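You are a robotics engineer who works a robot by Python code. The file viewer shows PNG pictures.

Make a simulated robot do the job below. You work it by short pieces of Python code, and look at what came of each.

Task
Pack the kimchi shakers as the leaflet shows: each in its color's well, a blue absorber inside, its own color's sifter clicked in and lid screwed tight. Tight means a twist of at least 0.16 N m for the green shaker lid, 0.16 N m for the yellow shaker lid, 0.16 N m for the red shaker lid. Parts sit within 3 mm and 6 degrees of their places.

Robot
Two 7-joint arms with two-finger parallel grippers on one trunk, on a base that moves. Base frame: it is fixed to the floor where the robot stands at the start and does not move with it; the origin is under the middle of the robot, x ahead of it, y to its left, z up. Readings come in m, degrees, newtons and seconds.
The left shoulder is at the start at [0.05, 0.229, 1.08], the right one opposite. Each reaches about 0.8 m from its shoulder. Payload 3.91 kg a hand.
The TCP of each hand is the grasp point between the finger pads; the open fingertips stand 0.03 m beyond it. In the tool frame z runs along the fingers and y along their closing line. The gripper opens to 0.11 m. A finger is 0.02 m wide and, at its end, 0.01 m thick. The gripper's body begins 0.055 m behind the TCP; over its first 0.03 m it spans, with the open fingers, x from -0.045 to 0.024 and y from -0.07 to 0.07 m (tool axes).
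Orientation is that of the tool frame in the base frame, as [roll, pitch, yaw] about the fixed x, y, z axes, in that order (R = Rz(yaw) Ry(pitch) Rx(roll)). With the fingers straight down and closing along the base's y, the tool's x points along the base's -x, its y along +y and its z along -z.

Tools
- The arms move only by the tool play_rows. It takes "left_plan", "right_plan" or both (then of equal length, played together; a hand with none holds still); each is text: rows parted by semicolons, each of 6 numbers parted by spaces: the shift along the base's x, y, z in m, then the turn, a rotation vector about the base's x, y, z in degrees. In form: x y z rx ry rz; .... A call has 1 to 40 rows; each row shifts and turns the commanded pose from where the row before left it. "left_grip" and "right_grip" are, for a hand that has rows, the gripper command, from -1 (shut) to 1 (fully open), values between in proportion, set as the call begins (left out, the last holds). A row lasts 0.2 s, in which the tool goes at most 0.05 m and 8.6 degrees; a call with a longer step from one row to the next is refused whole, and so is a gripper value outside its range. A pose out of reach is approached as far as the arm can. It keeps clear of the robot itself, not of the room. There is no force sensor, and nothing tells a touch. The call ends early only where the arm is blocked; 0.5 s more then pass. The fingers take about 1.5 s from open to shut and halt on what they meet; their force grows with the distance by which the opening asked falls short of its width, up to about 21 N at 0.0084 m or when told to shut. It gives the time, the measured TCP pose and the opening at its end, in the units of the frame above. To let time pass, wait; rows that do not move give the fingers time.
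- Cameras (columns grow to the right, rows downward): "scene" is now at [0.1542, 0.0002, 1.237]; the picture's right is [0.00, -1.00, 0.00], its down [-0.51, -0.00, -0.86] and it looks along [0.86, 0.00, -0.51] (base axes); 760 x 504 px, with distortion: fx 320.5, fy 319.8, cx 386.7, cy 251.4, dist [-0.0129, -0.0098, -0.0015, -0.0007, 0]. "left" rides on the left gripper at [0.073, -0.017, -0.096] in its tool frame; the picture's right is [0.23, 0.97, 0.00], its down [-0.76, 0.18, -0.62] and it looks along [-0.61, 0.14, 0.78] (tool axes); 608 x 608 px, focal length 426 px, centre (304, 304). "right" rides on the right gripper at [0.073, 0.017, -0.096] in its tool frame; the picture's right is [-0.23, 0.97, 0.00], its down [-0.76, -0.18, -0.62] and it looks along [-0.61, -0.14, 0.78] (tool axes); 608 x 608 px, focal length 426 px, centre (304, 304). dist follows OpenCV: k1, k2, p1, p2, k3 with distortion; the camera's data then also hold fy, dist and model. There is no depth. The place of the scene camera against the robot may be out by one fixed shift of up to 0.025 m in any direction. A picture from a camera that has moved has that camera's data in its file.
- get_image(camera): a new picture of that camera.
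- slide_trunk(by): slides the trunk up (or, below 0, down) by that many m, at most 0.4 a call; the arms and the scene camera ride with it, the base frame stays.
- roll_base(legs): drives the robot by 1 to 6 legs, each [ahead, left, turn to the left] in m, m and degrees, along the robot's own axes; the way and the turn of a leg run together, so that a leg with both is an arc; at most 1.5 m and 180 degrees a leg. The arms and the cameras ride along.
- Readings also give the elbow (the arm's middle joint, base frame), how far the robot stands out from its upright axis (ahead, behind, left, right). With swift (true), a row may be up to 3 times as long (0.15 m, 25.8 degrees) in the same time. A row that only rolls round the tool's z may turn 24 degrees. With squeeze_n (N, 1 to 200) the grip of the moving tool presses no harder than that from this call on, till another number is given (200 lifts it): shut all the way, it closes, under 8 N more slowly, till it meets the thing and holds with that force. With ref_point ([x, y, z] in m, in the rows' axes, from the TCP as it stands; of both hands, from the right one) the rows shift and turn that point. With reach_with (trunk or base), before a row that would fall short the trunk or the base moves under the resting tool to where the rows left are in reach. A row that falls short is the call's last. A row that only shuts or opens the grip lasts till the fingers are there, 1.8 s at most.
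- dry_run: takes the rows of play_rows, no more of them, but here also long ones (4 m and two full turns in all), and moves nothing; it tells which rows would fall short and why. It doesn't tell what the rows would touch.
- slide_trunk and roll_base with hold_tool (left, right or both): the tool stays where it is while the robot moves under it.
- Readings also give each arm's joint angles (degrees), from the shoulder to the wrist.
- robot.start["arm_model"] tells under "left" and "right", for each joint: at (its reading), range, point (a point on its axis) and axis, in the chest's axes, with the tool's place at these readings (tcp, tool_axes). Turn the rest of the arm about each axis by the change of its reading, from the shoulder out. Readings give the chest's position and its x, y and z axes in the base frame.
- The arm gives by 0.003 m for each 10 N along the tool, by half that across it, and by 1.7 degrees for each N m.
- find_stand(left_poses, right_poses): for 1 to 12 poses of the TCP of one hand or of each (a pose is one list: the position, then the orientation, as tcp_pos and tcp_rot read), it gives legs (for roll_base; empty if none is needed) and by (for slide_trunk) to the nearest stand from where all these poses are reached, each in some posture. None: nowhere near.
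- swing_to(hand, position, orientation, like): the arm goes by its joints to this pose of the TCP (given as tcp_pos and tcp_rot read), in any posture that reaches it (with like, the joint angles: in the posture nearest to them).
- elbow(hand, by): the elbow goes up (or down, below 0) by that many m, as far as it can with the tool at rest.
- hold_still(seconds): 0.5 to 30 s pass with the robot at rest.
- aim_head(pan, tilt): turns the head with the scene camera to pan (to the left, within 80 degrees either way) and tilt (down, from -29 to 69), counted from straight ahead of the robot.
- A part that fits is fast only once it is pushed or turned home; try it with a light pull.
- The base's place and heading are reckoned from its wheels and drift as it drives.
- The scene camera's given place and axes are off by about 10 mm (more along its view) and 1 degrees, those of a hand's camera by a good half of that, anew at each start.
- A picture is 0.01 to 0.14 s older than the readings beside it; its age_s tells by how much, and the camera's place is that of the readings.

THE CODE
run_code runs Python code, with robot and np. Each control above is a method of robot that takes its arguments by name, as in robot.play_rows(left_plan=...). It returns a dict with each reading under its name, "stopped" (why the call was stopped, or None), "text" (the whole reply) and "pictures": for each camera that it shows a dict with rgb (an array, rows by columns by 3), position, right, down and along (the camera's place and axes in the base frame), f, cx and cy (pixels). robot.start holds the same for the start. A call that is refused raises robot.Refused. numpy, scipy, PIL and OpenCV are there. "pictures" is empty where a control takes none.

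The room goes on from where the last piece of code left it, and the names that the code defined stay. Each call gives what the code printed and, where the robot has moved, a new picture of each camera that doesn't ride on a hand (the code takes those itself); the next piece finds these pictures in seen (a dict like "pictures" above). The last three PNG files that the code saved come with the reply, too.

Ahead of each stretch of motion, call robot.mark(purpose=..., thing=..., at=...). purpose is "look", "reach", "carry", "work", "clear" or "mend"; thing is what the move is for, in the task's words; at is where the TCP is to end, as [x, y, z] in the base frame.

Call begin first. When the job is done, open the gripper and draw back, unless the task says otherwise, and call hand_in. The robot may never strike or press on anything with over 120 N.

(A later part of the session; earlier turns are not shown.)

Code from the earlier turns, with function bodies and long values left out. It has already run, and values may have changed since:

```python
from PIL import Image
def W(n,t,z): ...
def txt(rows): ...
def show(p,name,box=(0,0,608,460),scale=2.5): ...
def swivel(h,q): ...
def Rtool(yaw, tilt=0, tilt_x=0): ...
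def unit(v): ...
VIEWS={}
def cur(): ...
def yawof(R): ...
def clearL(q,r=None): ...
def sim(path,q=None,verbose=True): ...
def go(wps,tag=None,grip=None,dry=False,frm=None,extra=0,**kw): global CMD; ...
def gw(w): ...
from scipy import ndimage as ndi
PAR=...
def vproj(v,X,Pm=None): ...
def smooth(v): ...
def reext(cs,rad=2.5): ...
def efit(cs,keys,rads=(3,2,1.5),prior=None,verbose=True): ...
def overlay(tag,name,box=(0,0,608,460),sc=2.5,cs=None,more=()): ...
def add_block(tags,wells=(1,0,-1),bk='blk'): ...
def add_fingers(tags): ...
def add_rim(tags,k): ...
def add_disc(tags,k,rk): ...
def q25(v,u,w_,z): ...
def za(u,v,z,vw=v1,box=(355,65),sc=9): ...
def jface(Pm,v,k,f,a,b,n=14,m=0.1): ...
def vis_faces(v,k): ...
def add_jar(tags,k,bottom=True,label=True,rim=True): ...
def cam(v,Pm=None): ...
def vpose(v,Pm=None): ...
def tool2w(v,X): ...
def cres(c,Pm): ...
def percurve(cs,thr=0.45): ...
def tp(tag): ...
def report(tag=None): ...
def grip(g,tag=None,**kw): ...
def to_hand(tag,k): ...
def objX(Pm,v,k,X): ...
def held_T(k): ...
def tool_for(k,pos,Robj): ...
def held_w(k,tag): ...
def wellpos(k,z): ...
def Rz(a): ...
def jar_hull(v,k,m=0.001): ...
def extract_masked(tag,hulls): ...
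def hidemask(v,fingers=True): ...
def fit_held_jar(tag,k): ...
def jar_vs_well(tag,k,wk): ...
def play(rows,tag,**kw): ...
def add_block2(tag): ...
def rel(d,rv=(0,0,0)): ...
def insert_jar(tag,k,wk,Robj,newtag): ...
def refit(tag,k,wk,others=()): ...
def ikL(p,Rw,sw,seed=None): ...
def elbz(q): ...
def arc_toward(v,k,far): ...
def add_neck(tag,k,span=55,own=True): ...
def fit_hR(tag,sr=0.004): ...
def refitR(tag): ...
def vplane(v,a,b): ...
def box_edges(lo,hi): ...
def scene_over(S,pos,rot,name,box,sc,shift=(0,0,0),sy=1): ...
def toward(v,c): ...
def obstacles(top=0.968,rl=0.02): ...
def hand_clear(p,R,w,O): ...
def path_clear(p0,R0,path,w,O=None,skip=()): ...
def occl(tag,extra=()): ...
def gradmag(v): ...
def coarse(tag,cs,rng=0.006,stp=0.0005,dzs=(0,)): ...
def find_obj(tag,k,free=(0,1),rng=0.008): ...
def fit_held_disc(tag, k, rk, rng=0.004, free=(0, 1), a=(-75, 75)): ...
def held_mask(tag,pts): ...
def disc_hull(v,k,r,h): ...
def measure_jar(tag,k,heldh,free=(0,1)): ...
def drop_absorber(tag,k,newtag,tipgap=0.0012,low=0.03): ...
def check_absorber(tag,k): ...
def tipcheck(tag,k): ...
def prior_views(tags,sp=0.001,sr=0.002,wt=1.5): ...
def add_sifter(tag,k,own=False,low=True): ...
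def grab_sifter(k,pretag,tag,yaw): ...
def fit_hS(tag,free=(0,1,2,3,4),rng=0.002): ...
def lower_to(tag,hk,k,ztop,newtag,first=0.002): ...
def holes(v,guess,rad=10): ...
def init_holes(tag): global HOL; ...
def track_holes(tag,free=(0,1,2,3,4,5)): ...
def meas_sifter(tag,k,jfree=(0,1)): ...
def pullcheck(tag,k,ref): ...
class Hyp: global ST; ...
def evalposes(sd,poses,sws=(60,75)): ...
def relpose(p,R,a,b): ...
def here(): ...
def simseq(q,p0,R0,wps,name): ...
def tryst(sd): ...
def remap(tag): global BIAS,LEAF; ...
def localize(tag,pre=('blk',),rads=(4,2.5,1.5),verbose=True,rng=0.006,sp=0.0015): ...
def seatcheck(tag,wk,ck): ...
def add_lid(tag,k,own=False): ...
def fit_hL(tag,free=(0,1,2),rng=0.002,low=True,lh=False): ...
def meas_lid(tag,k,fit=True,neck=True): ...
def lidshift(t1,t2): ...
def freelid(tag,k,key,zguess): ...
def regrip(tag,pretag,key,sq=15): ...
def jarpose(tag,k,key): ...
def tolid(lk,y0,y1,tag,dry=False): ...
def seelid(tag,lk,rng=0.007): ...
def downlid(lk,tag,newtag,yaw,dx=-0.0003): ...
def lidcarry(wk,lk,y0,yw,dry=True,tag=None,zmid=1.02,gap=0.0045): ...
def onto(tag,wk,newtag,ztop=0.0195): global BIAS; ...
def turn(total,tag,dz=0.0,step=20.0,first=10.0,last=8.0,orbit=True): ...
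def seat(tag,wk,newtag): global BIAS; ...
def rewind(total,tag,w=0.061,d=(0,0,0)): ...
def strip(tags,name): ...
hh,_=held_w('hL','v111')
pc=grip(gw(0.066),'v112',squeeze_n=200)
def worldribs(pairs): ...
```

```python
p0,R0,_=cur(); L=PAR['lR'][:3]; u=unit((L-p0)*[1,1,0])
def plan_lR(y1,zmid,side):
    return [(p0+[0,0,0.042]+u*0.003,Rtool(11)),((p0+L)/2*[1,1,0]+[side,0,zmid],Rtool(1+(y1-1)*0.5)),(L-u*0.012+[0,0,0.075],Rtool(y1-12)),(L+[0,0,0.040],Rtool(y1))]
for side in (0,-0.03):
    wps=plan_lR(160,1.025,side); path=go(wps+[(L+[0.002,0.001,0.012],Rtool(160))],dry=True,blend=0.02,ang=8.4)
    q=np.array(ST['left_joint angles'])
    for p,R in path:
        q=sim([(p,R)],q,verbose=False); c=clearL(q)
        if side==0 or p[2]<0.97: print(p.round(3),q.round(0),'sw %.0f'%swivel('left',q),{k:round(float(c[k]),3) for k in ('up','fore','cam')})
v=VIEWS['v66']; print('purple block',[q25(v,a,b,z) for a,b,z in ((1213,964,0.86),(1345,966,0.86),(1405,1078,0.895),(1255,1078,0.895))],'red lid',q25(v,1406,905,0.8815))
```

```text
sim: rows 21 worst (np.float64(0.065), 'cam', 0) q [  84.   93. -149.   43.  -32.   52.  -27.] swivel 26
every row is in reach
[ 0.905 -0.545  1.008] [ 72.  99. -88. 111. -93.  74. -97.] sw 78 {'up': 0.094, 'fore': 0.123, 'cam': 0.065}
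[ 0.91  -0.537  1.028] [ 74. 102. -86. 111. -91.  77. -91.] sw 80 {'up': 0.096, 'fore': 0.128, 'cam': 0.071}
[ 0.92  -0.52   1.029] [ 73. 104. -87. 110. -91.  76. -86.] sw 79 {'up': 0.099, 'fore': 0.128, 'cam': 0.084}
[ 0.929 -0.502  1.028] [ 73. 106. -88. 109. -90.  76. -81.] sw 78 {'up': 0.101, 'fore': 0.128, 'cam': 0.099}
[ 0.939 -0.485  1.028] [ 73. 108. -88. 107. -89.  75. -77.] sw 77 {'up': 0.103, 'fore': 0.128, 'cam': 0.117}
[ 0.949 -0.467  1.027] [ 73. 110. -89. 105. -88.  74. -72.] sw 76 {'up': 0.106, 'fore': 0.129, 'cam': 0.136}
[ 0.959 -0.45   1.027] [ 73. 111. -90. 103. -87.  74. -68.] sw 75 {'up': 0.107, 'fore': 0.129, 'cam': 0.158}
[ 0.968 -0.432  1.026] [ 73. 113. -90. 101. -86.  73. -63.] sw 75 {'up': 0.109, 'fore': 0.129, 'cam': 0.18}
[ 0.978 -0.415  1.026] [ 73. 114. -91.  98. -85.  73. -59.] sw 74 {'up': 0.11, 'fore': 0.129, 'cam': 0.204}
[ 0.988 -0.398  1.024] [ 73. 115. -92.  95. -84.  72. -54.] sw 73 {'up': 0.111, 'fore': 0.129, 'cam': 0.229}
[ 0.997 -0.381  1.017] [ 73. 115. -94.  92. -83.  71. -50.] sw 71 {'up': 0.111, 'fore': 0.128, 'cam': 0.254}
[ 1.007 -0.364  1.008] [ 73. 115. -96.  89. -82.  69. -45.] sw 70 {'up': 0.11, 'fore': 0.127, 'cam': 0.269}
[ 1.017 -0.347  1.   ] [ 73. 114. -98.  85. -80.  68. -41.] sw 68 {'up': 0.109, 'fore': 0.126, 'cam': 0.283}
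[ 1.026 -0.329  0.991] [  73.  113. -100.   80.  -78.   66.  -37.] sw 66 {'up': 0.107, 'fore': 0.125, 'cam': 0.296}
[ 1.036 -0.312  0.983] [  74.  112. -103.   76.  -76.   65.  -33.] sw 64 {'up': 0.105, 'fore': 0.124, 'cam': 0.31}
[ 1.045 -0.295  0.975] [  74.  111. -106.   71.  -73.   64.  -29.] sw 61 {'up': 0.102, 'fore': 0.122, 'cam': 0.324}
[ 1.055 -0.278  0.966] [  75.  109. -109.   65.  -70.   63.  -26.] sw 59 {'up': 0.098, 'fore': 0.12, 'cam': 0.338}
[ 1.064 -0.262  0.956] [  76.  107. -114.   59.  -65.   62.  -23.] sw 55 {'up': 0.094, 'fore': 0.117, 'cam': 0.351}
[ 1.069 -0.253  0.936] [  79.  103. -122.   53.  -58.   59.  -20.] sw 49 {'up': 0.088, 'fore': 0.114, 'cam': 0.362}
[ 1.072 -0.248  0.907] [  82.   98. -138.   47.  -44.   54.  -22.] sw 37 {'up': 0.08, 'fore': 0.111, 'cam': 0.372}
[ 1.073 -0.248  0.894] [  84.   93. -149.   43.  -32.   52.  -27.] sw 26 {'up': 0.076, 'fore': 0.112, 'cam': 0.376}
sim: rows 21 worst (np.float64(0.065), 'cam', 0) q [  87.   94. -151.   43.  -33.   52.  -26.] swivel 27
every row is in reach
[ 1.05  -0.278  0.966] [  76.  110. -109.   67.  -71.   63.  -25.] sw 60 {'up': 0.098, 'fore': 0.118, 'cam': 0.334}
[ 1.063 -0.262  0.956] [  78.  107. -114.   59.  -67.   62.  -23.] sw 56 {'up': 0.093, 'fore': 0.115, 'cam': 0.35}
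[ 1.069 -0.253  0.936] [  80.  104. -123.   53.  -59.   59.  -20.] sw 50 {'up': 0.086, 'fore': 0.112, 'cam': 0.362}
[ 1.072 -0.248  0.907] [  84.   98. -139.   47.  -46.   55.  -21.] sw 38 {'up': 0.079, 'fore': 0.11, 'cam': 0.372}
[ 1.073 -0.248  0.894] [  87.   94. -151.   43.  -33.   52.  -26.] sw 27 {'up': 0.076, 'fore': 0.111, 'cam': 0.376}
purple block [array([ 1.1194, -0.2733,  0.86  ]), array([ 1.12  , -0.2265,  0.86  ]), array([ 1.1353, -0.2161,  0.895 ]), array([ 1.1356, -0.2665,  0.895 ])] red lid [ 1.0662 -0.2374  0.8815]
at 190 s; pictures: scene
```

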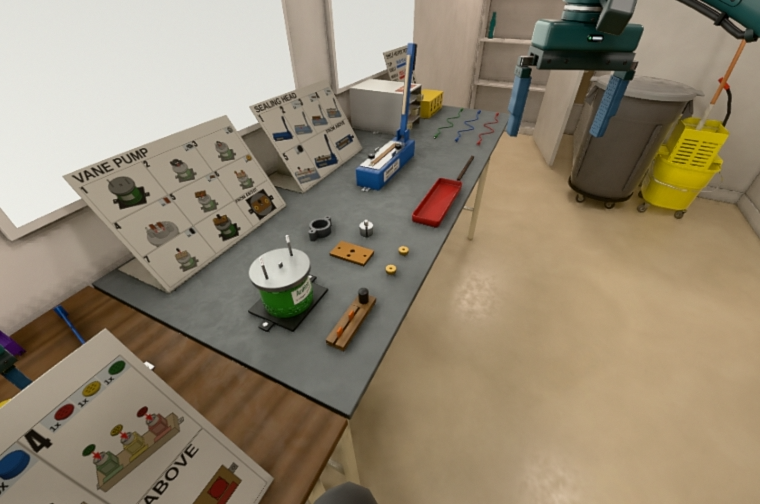

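```python
robot.mark(purpose='reach',thing='red shaker lid',at=list(map(float,W(*(PAR['lR']+[0,0,0.012])))))
wps=plan_lR(165,1.025,0); wps[-1]=(L+[0.002,0.001,0.040],Rtool(165))
pc=go(wps,'v113',blend=0.02,ang=8.4); show(pc,'l.png'); seelid('v113','lR'); overlay('v113','m.png',(190,110,380,310),6)
p,R=tp('v113'); d=PAR['lR2']+[0,0,0.012]-p
print(robot.dry_run(left_plan=txt([rel([d[0],d[1],d[2]*0.35]),rel([0,0,d[2]*0.42]),rel([0,0,d[2]*0.23])]))['text']); sim([(p+d*s,R) for s in (0.3,0.6,1)]);
```

```text
t 194.6 pos [ 1.0768 -0.2452  0.9233] yaw 164.91 zt [ 0.0043 -0.0018 -1.    ] w 0.0661 stopped None
  q [84.9, 100.6, -132.5, 47.5, -52.9, 57.5, -14.4] swivel 45 clear {'up': np.float64(0.081), 'fore': np.float64(0.109), 'wrist': np.float64(0.288), 'hand': np.float64(0.292), 'cam': np.float64(0.372)} chest z 1.2731
  err [0.0035 0.0024 0.0018] [-0.105  -0.245  -0.0947]
rms 0.372 n 100
   lR2 [ 1.0728 -0.2477  0.8806] +- [0.0001 0.     0.0001]
lid in tool [-0.0033  0.0034  0.0426]
every row is in reach
sim: rows 3 worst (np.float64(0.076), 'up', 2) q [  90.   94. -154.   43.  -33.   52.  -21.] swivel 27
at 195 s; pictures: scene, l.png, m.png
```

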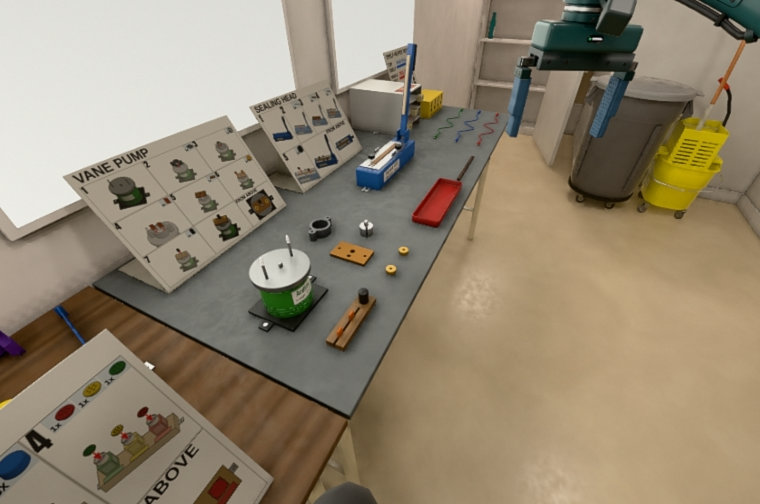

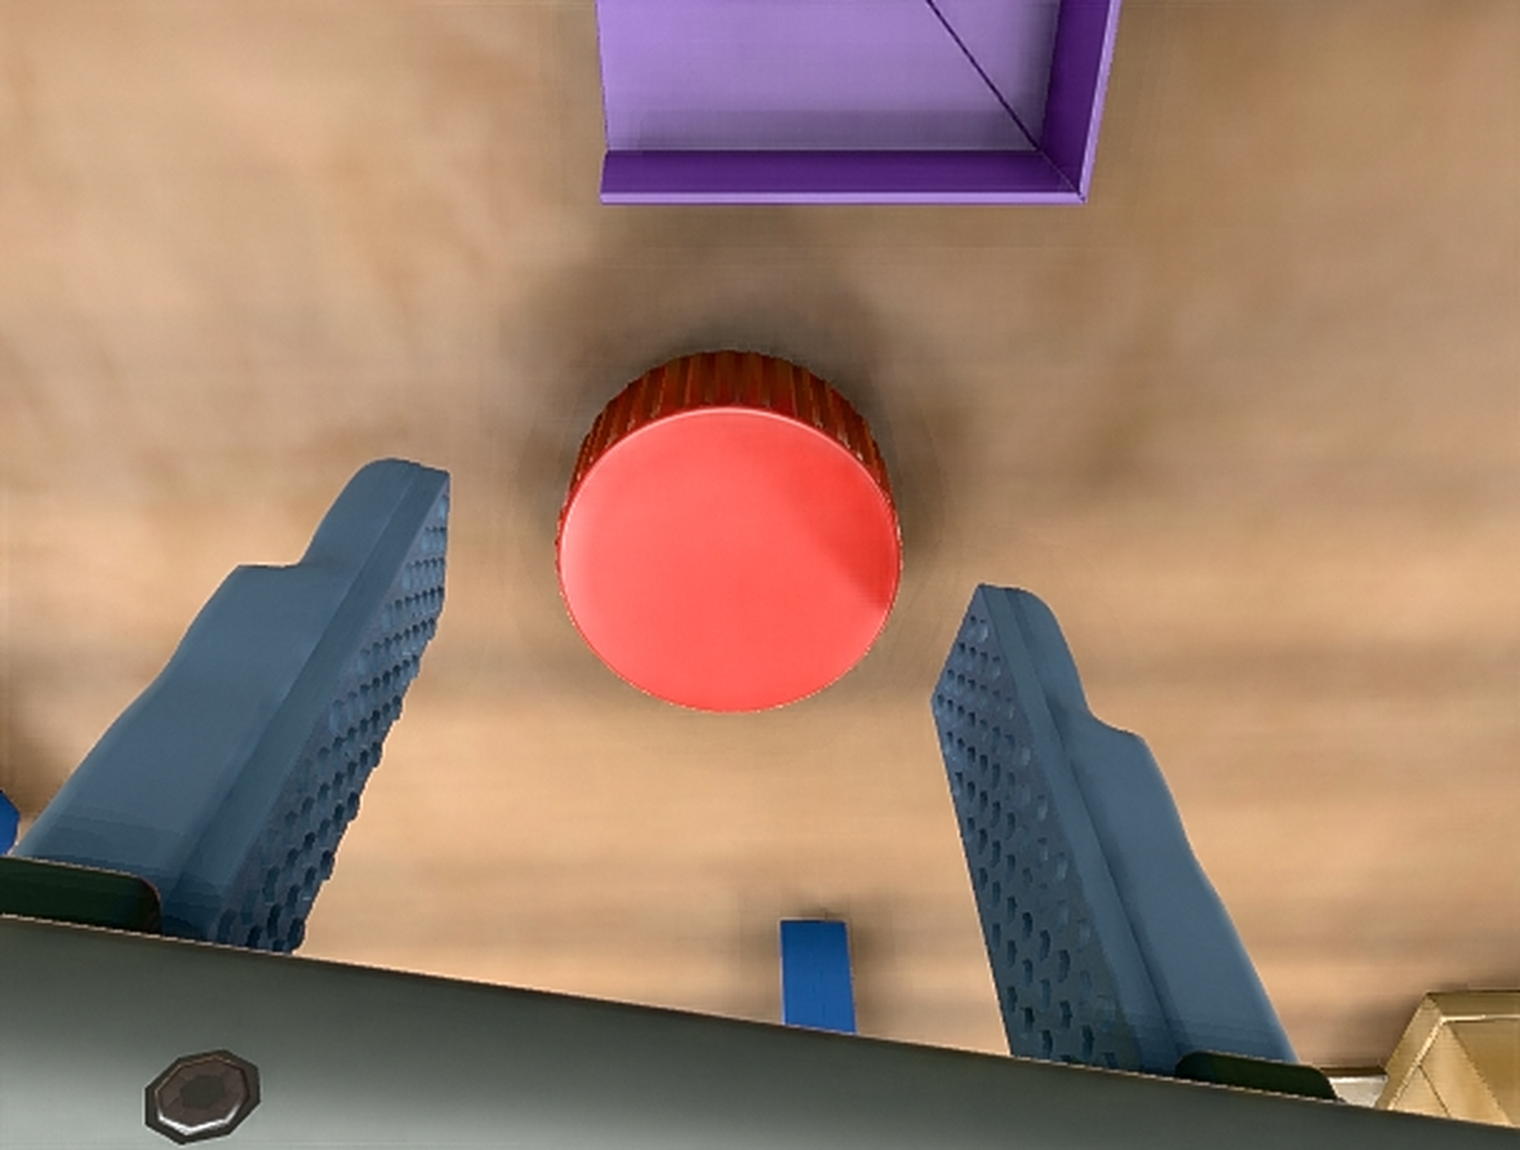

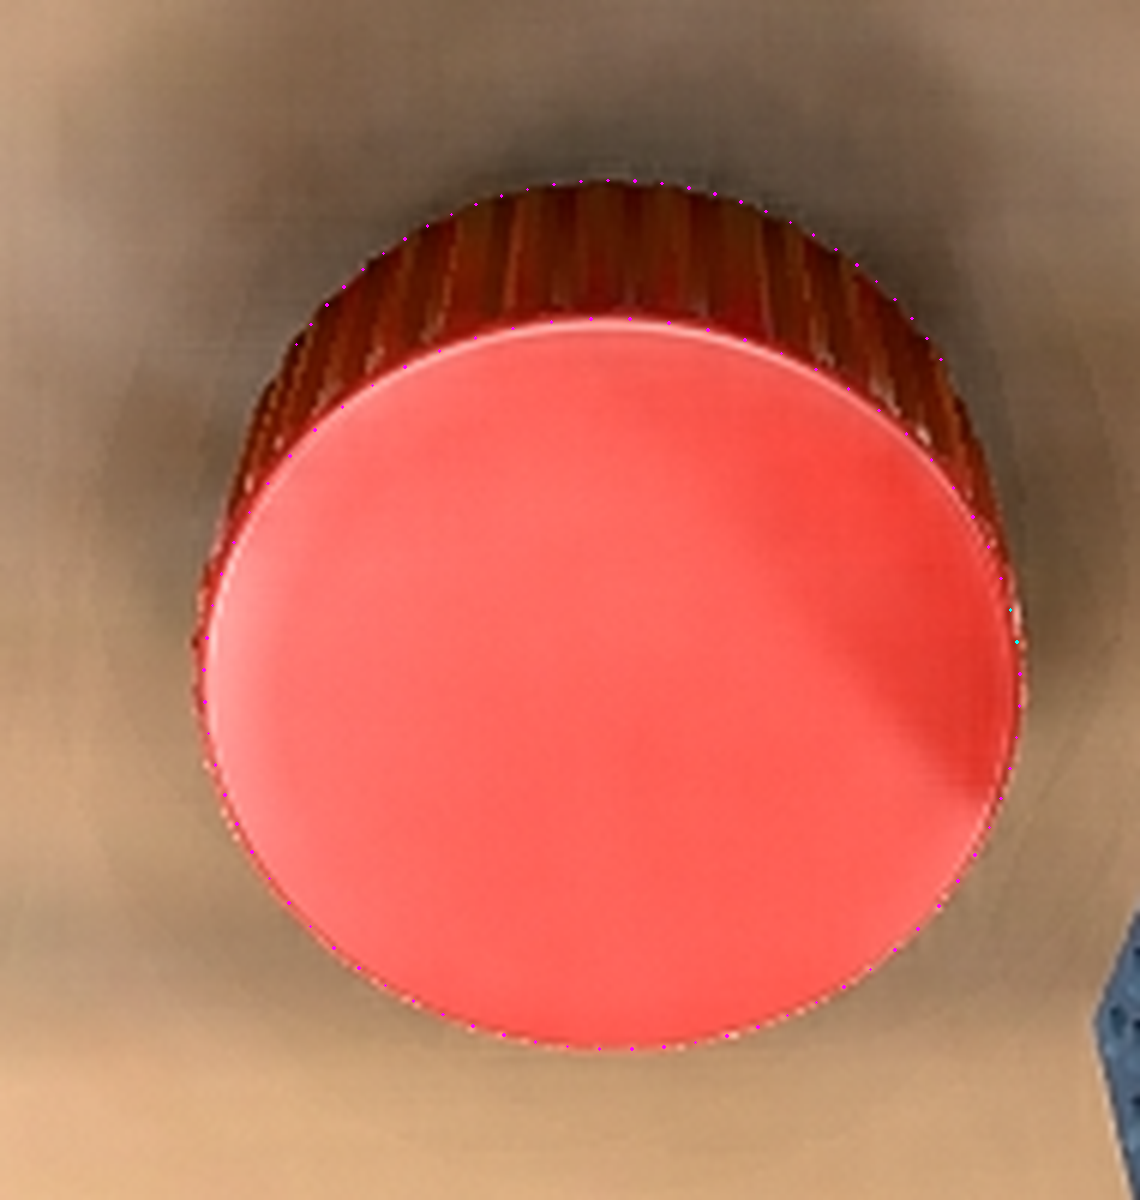

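```python
d=PAR['lR2']+[0,0,0.0125]-p
pc=play([rel([d[0]*0.8,d[1]*0.8,d[2]*0.25],(0.05,0.12,0)),rel([d[0]*0.2,d[1]*0.2,d[2]*0.33]),rel([0,0,d[2]*0.27]),rel([0,0,d[2]*0.15])],'v114'); show(pc,'l.png'); x=seelid('v114','lR',0.004)
```

```text
t 195.8 pos [ 1.0723 -0.2492  0.8923] yaw 164.86 zt [-0.0044 -0.0012 -1.    ] w 0.0661 stopped None
  q [84.3, 94.3, -147.9, 44.7, -34.4, 51.5, -20.8] swivel 28 clear {'up': np.float64(0.078), 'fore': np.float64(0.112), 'wrist': np.float64(0.286), 'hand': np.float64(0.299), 'cam': np.float64(0.374)} chest z 1.2731
rms 0.428 n 98
   lR2 [ 1.0734 -0.247   0.8808] +- [0.0001 0.     0.0001]
lid in tool [ 0.0005 -0.0024  0.0115]
at 196 s; pictures: scene, l.png
```

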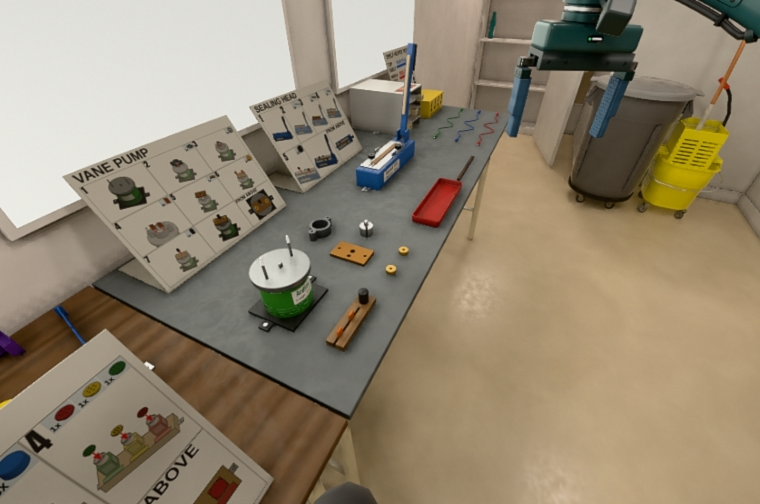

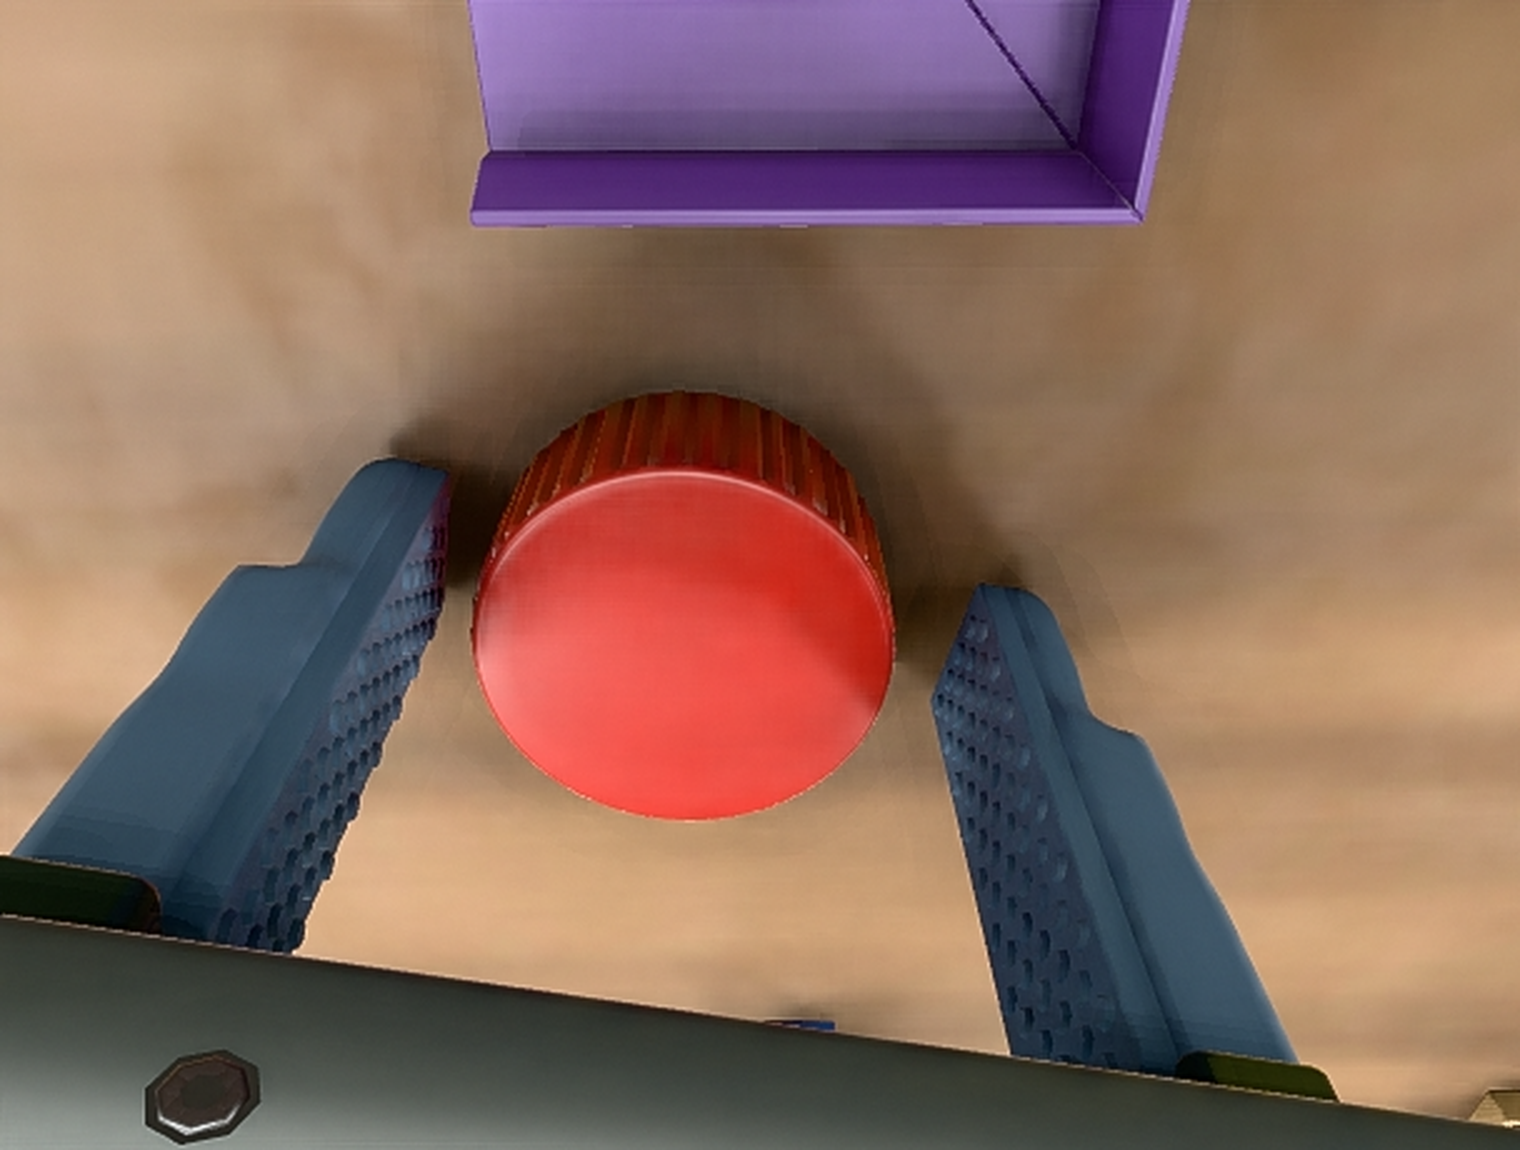

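```python
regrip('v115','v114','lR2',sq=200); show(VIEWS['v115']['pic'],'l.png',(170,130,400,350),5)
PAR['lR'][:3]+=(tp('v114')[1].apply([0,-x[1],0]))*[1,1,0]   # the lid was slid to the middle of the fingers
path=lidcarry('wR','lR',165,258,zmid=1.03)
for p,R in path:
    c=p+R.apply([0,0,0.034]); print(p.round(3),'bottom above tops %.3f'%(c[2]-0.977),'dist to G %.3f Y %.3f R %.3f'%tuple(np.linalg.norm(c[:2]-PAR[k][:2]) for k in ('wG','wY','wR')))
```

```text
t 196.8 pos [ 1.0722 -0.248   0.8928] yaw 164.82 zt [-0.0019  0.0016 -1.    ] w 0.048 stopped None
  q [82.6, 94.2, -146.6, 44.8, -34.2, 51.3, -20.8] swivel 28 clear {'up': np.float64(0.078), 'fore': np.float64(0.112), 'wrist': np.float64(0.286), 'hand': np.float64(0.299), 'cam': np.float64(0.374)} chest z 1.2731
rms 0.371 n 108
   hL [ 0.0004 -0.      0.0116  0.      0.      0.    ] +- [0.0001 0.     0.0001]
map - reading [-0.002  -0.0029  0.0003]
sim: rows 16 worst (np.float64(0.077), 'up', 15) q [ 69.  82. -80. 101. -95.  80. 162.] swivel 85
every row is in reach
hand clearance {'leaf': 0.111, 'rib': 0.148, 'wG': 0.025, 'wY': 0.022, 'wR': 0.004, 'blk': 0.085}
[ 1.069 -0.253  0.913] bottom above tops -0.098 dist to G 0.257 Y 0.337 R 0.422
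[ 1.062 -0.27   0.936] bottom above tops -0.075 dist to G 0.240 Y 0.319 R 0.404
[ 1.05  -0.297  0.951] bottom above tops -0.060 dist to G 0.212 Y 0.289 R 0.375
[ 1.038 -0.325  0.965] bottom above tops -0.046 dist to G 0.184 Y 0.260 R 0.345
[ 1.027 -0.352  0.98 ] bottom above tops -0.031 dist to G 0.157 Y 0.230 R 0.314
[ 1.015 -0.38   0.995] bottom above tops -0.016 dist to G 0.131 Y 0.200 R 0.284
[ 1.003 -0.408  1.009] bottom above tops -0.002 dist to G 0.107 Y 0.171 R 0.254
[ 0.991 -0.435  1.024] bottom above tops 0.013 dist to G 0.087 Y 0.141 R 0.224
[ 0.978 -0.465  1.03 ] bottom above tops 0.019 dist to G 0.074 Y 0.111 R 0.192
[ 0.965 -0.495  1.03 ] bottom above tops 0.019 dist to G 0.074 Y 0.080 R 0.159
[ 0.952 -0.526  1.029] bottom above tops 0.018 dist to G 0.087 Y 0.052 R 0.125
[ 0.939 -0.557  1.029] bottom above tops 0.018 dist to G 0.110 Y 0.036 R 0.092
[ 0.926 -0.588  1.029] bottom above tops 0.018 dist to G 0.137 Y 0.046 R 0.059
[ 0.913 -0.618  1.028] bottom above tops 0.017 dist to G 0.166 Y 0.071 R 0.026
[ 0.904 -0.637  1.018] bottom above tops 0.007 dist to G 0.185 Y 0.090 R 0.004
[ 0.902 -0.642  1.011] bottom above tops -0.000 dist to G 0.190 Y 0.095 R 0.000
at 197 s; pictures: scene, l.png
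```

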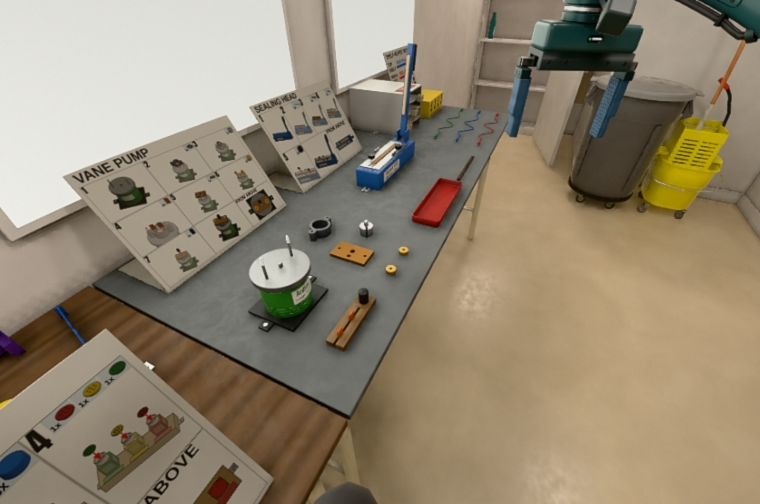

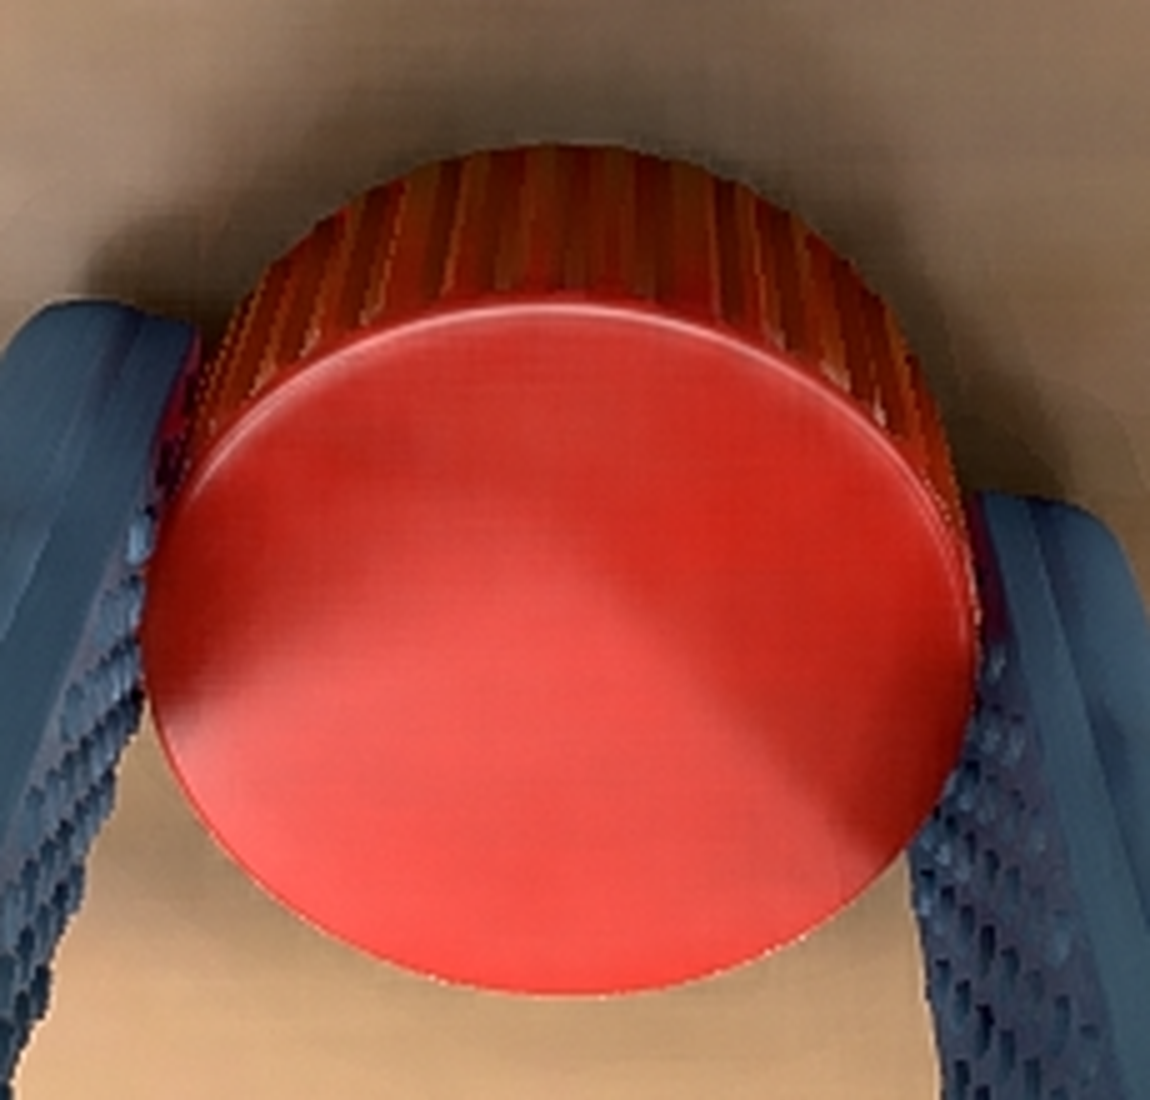

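```python
robot.mark(purpose='carry',thing='red shaker lid',at=list(map(float,W(*(PAR['wR'][:3]+[0,0,0.025])))))
pc=lidcarry('wR','lR',165,258,dry=False,tag='v116',zmid=1.03,gap=0.005); show(pc,'l.png')
h0=PAR['hL'].copy(); BIAS=np.zeros(3); meas_lid('v116','wR'); overlay('v116','m.png',(140,0,440,340),4)
```

```text
map - reading [-0.002  -0.0029  0.0003]
t 200.5 pos [ 0.9016 -0.6389  1.0125] yaw -101.63 zt [ 0.0012 -0.0043 -1.    ] w 0.048 stopped None
  q [62.3, 82.8, -72.8, 101.9, -95.6, 80.4, 162.7] swivel 86 clear {'up': np.float64(0.077), 'fore': np.float64(0.124), 'wrist': np.float64(0.12), 'hand': np.float64(0.095), 'cam': np.float64(0.134)} chest z 1.2752
  err [-0.0009  0.0028  0.0013] [0.0036 0.0193 0.3729]
rms 0.734 n 101
   hL [0.0001 0.     0.012  0.     0.     0.    ] +- [0.0001 0.0001 0.0002]
    v116 hL_n 35 mean 0.84 rms 1.15
rms 0.152 n 103
   d_v116 [-0.0008 -0.0024  0.0004  0.      0.     -0.0007] +- [0.0001 0.0001 0.0001 0.0004 0.0004 0.0004]
rms 0.109 n 19
   wR [ 0.9028 -0.6414  0.968   0.      0.     -0.0101] +- [0. 0.]
lid top - rim [-0.0019  0.0001  0.0329] tilt [-0.0224  0.    ] axis [ 0.0004 -0.0001  1.    ] tcp z 1.0129
at 200 s; pictures: scene, l.png, m.png
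```

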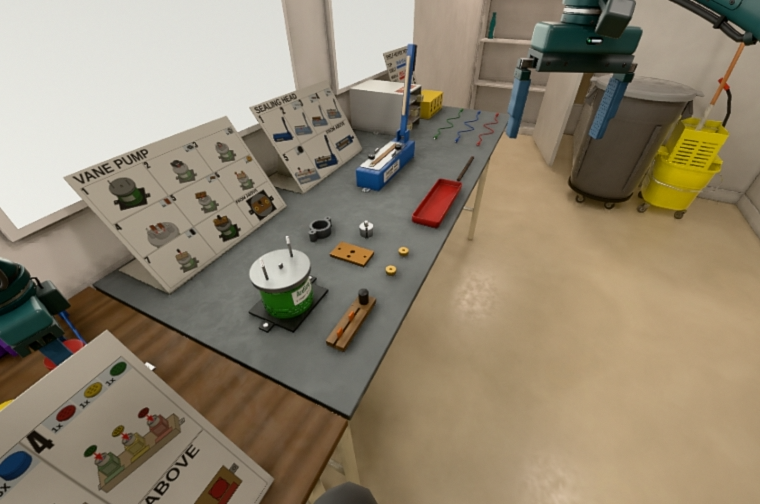

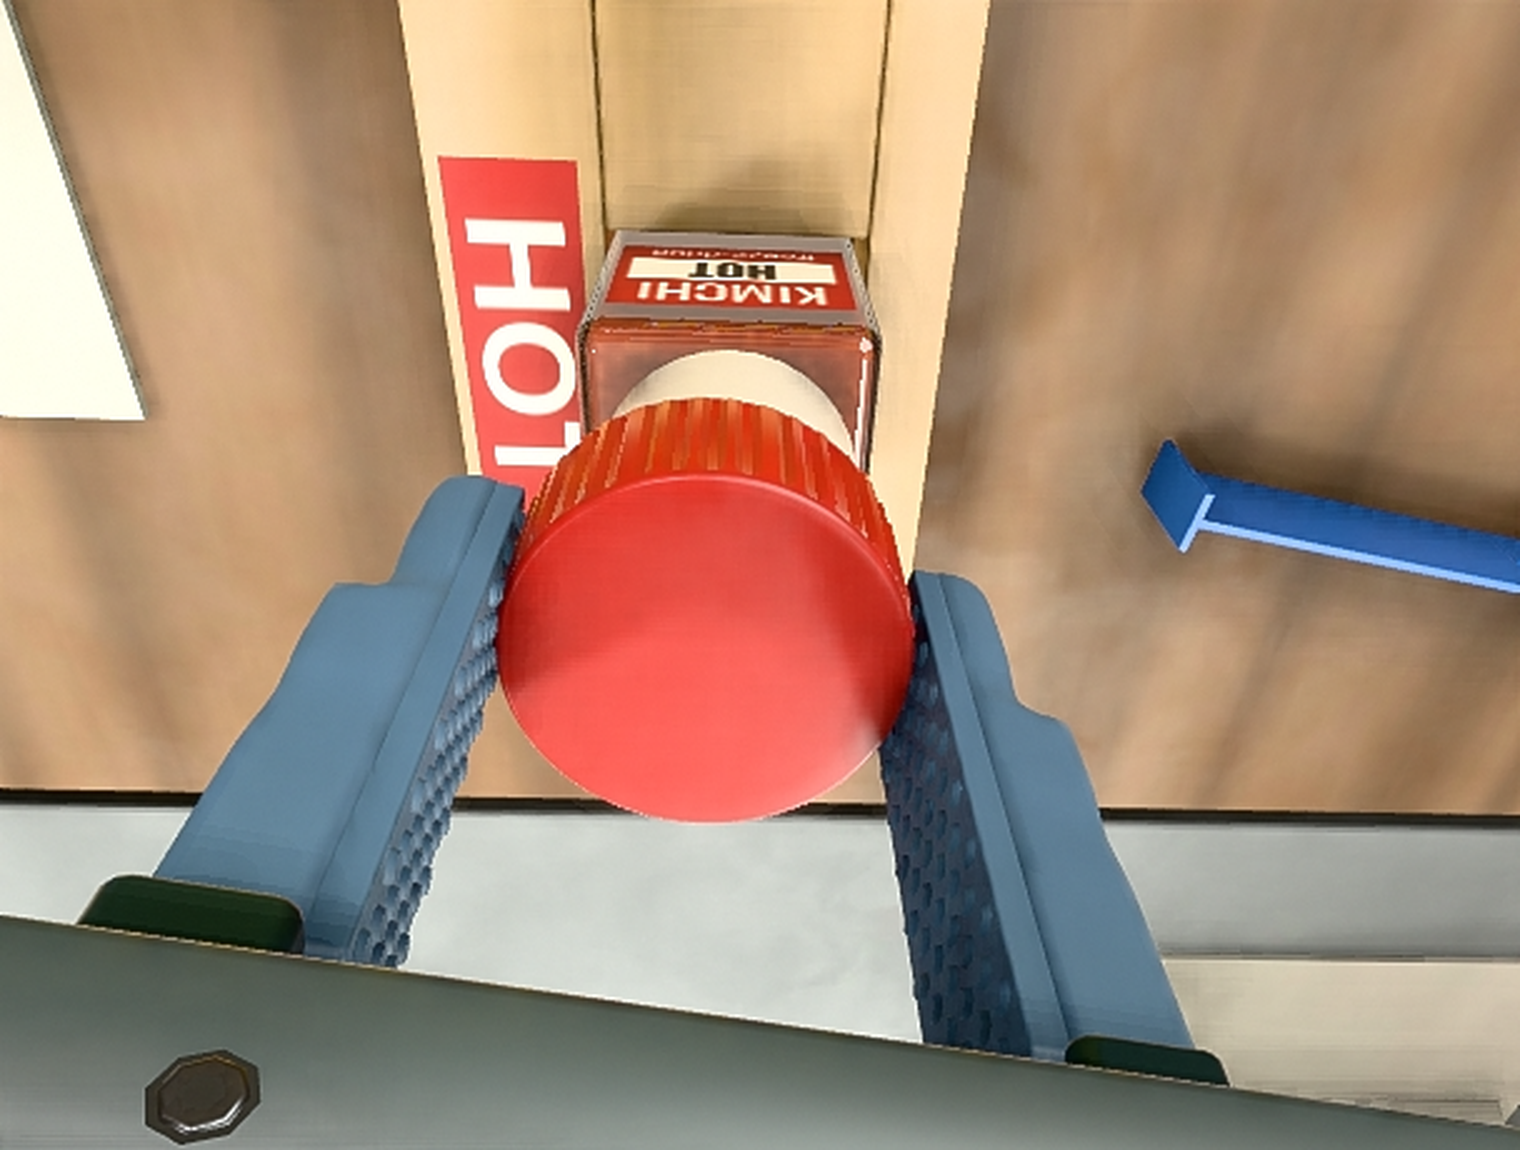

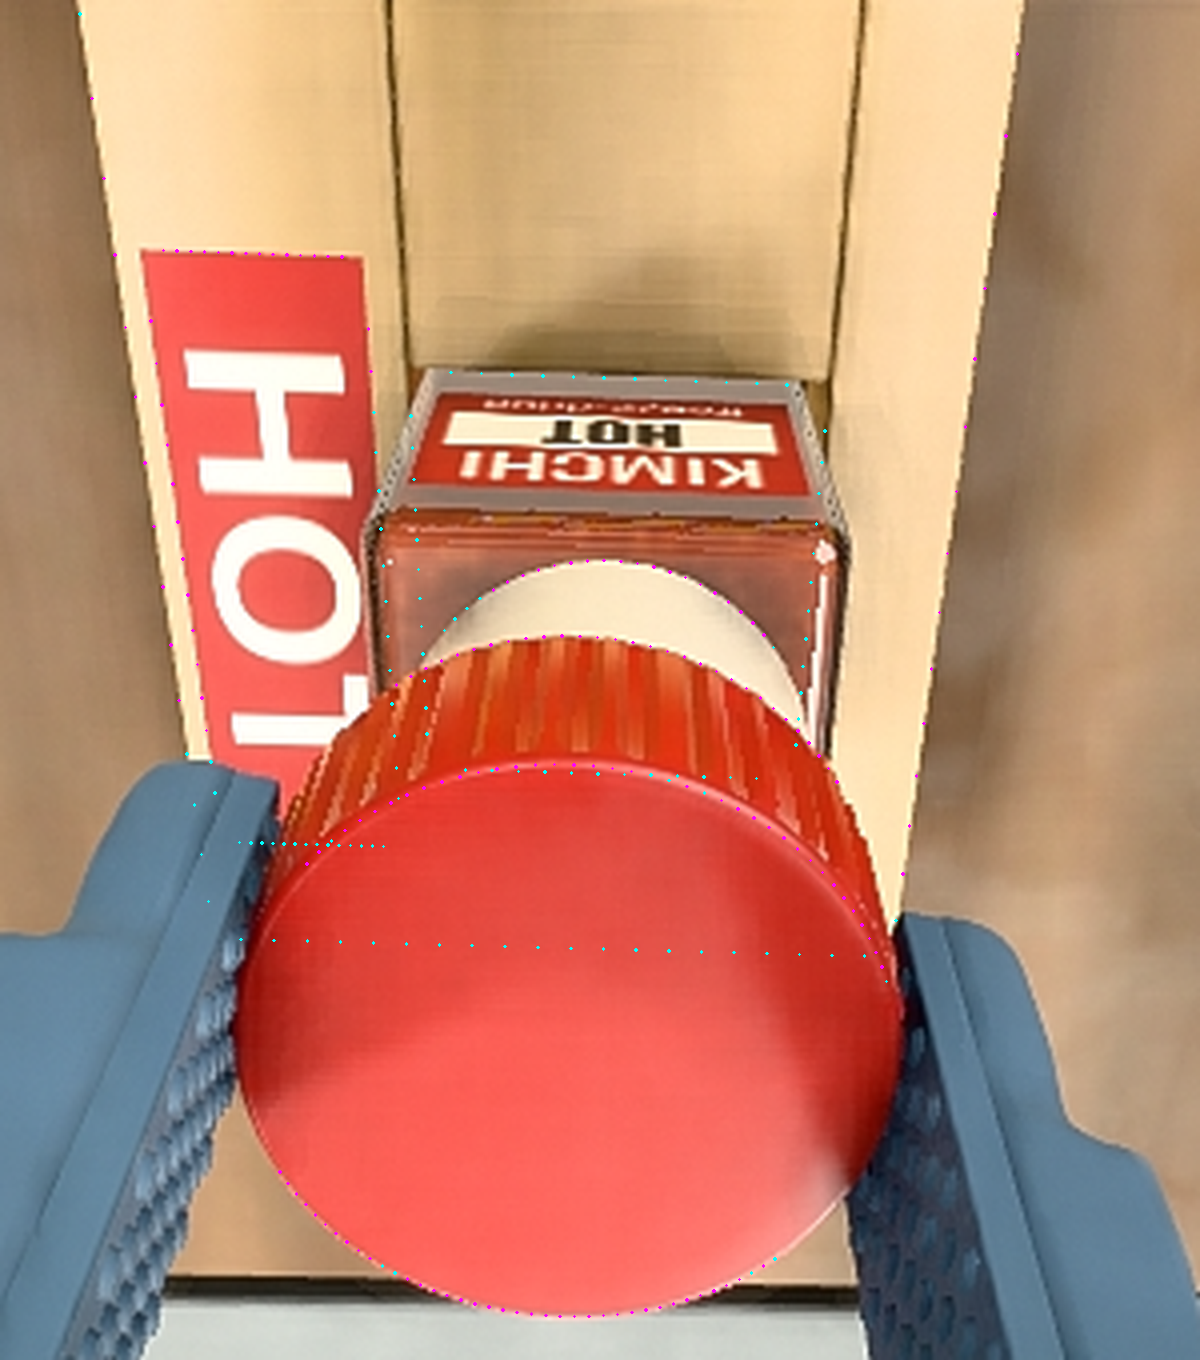

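```python
PAR['hL'][:3]=[0.0002,0,0.0118]
pc=onto('v116','wR','v117'); show(pc,'l.png',(140,0,440,340),4); lidshift('v116','v117');
```

```text
[ 0.0019 -0.0002 -0.0136]
t 201.4 pos [ 0.9047 -0.6388  0.9971] yaw -101.83 zt [-0.0014 -0.0028 -1.    ] w 0.048 stopped None
  q [60.9, 82.1, -73.5, 100.7, -96.2, 78.4, 162.1] swivel 85 clear {'up': np.float64(0.075), 'fore': np.float64(0.121), 'wrist': np.float64(0.123), 'hand': np.float64(0.098), 'cam': np.float64(0.136)} chest z 1.2752
rms 0.126 n 99
   d_v117 [-0.0018 -0.0025  0.0013  0.      0.0001  0.0004] +- [0.     0.     0.0001 0.0004 0.0004 0.0004]
lid top - rim [0.0002 0.0003 0.0186] tilt [-0.1831  0.0545] axis [ 0.0029 -0.0016  1.    ] tcp z 0.9984
asked down 0.013603504699797653 went down 0.014528039202101328
ribs: best shift 0.00 deg (0.98), at 0: 0.98
at 201 s; pictures: scene, l.png
```

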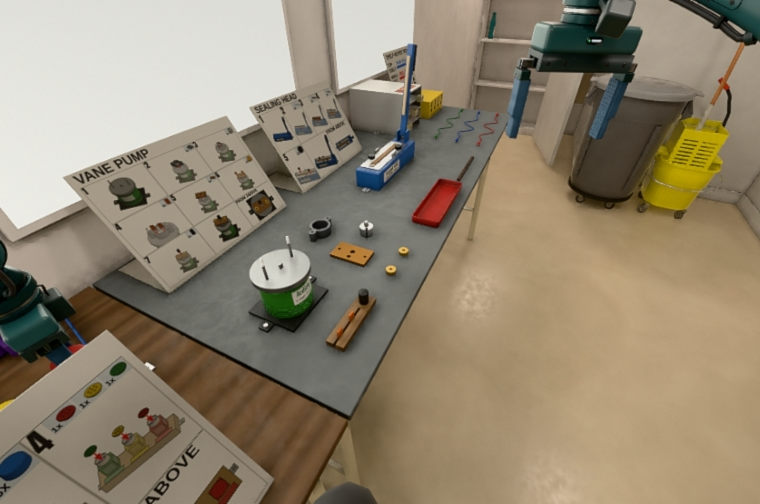

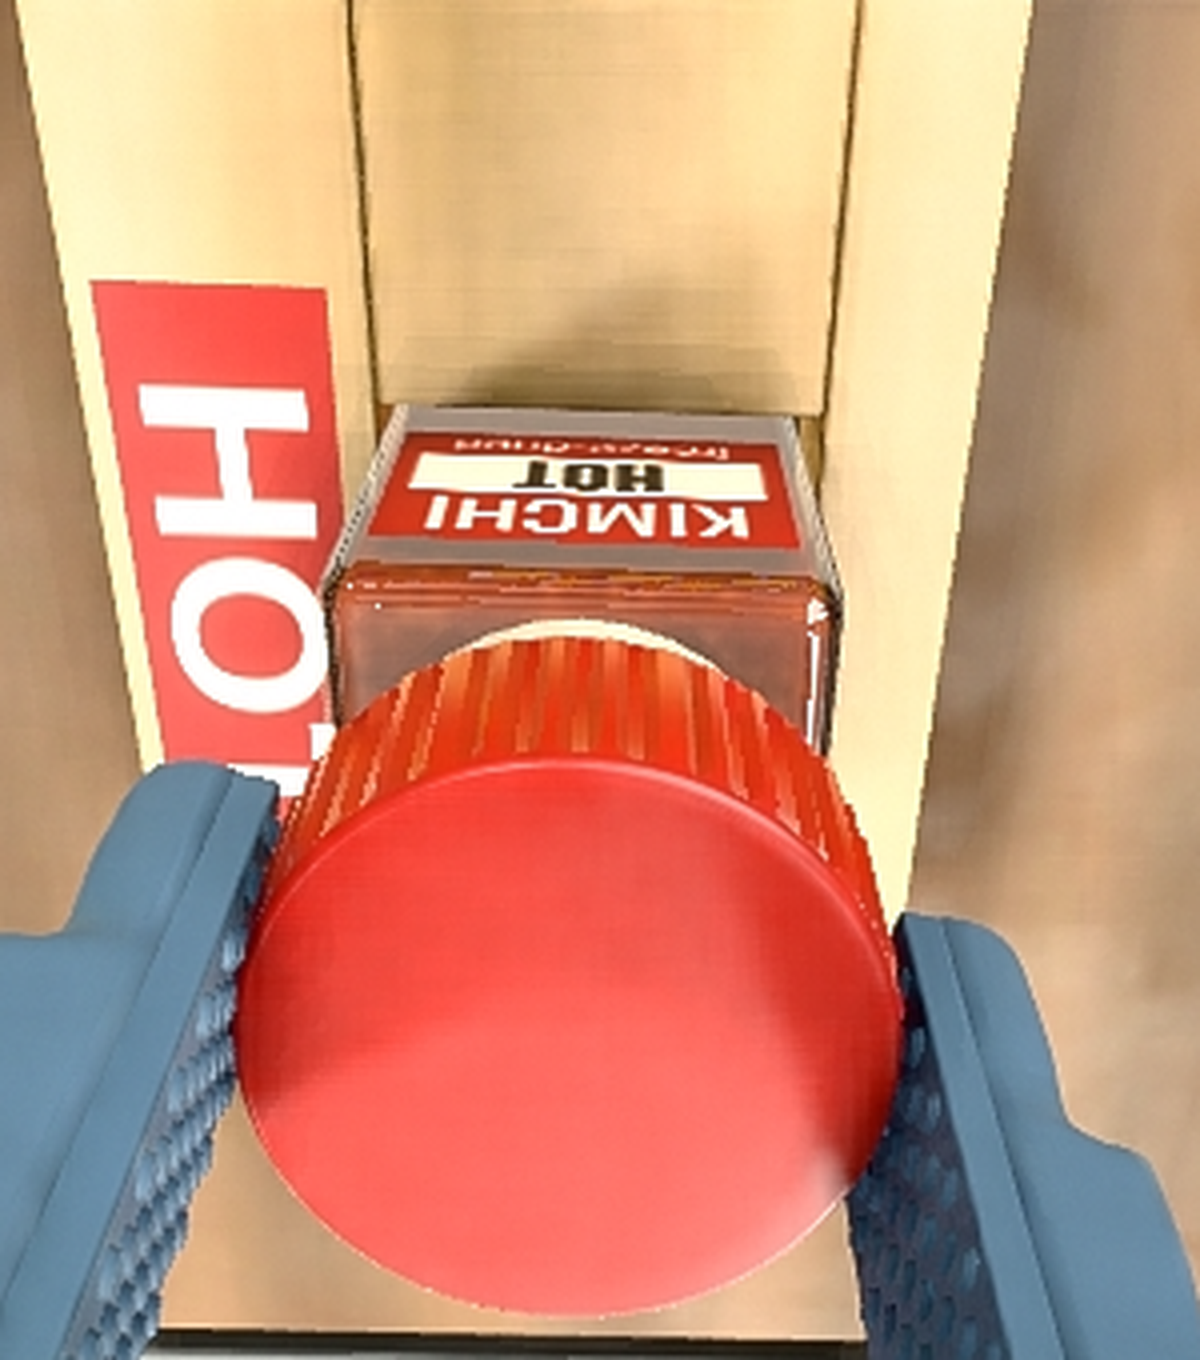

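```python
o=seat('v117','wR','v118'); lidshift('v117','v118')
if 0.0118<o[2]<0.0142 and np.hypot(*o[:2])<0.0015:
    robot.mark(purpose='work',thing='red shaker lid',at=list(map(float,W(*(PAR['wR'][:3]+[0,0,0.020])))))
    pc=turn(326,'v119',step=21); show(pc,'l.png'); BIAS=np.zeros(3); meas_lid('v119','wR',fit=False,neck=False); lidshift('v118','v119'); strip(['v118','v119'],'m.png')
else: show(VIEWS['v118']['pic'],'l.png',(140,0,440,340),4)
```

```text
[-0.0002 -0.0003 -0.0099]
t 202.3 pos [ 0.9036 -0.6391  0.9917] yaw -101.66 zt [ 0.002  -0.0037 -1.    ] w 0.048 stopped None
  q [60.2, 81.7, -73.8, 100.1, -96.6, 77.5, 162.1] swivel 84 clear {'up': np.float64(0.074), 'fore': np.float64(0.119), 'wrist': np.float64(0.122), 'hand': np.float64(0.099), 'cam': np.float64(0.136)} chest z 1.2753
rms 0.140 n 98
   d_v118 [-0.0005 -0.0024  0.0012  0.0001  0.     -0.0003] +- [0.     0.     0.0001 0.0004 0.0004 0.0004]
lid top - rim [0.0004 0.     0.0131] tilt [0.0174 0.045 ] axis [-0.0005 -0.0007  1.    ] tcp z 0.9929
ribs: best shift 0.00 deg (0.99), at 0: 0.99
t 206.2 pos [ 0.9045 -0.6402  0.9892] yaw -67.76 zt [ 0.0009 -0.0027 -1.    ] w 0.048 stopped None
  q [62.0, 81.5, -76.4, 99.7, -96.5, 76.7, -164.0] swivel 84 clear {'up': np.float64(0.074), 'fore': np.float64(0.119), 'wrist': np.float64(0.123), 'hand': np.float64(0.101), 'cam': np.float64(0.091)} chest z 1.2756
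asked 326 turned 326.10 j7 by 326.1
rms 0.087 n 111
   d_v119 [-0.0007 -0.0016  0.0001  0.0002 -0.0001 -0.0001] +- [0.     0.     0.0001 0.0004 0.0004 0.0003]
lid top - rim [ 0.001  -0.0003  0.0095] tilt [-0.1362  0.0668] axis [ 0.0026 -0.0002  1.    ] tcp z 0.9893
ribs: best shift 0.00 deg (0.93), at 0: 0.93
at 206 s; pictures: scene, l.png, m.png
```

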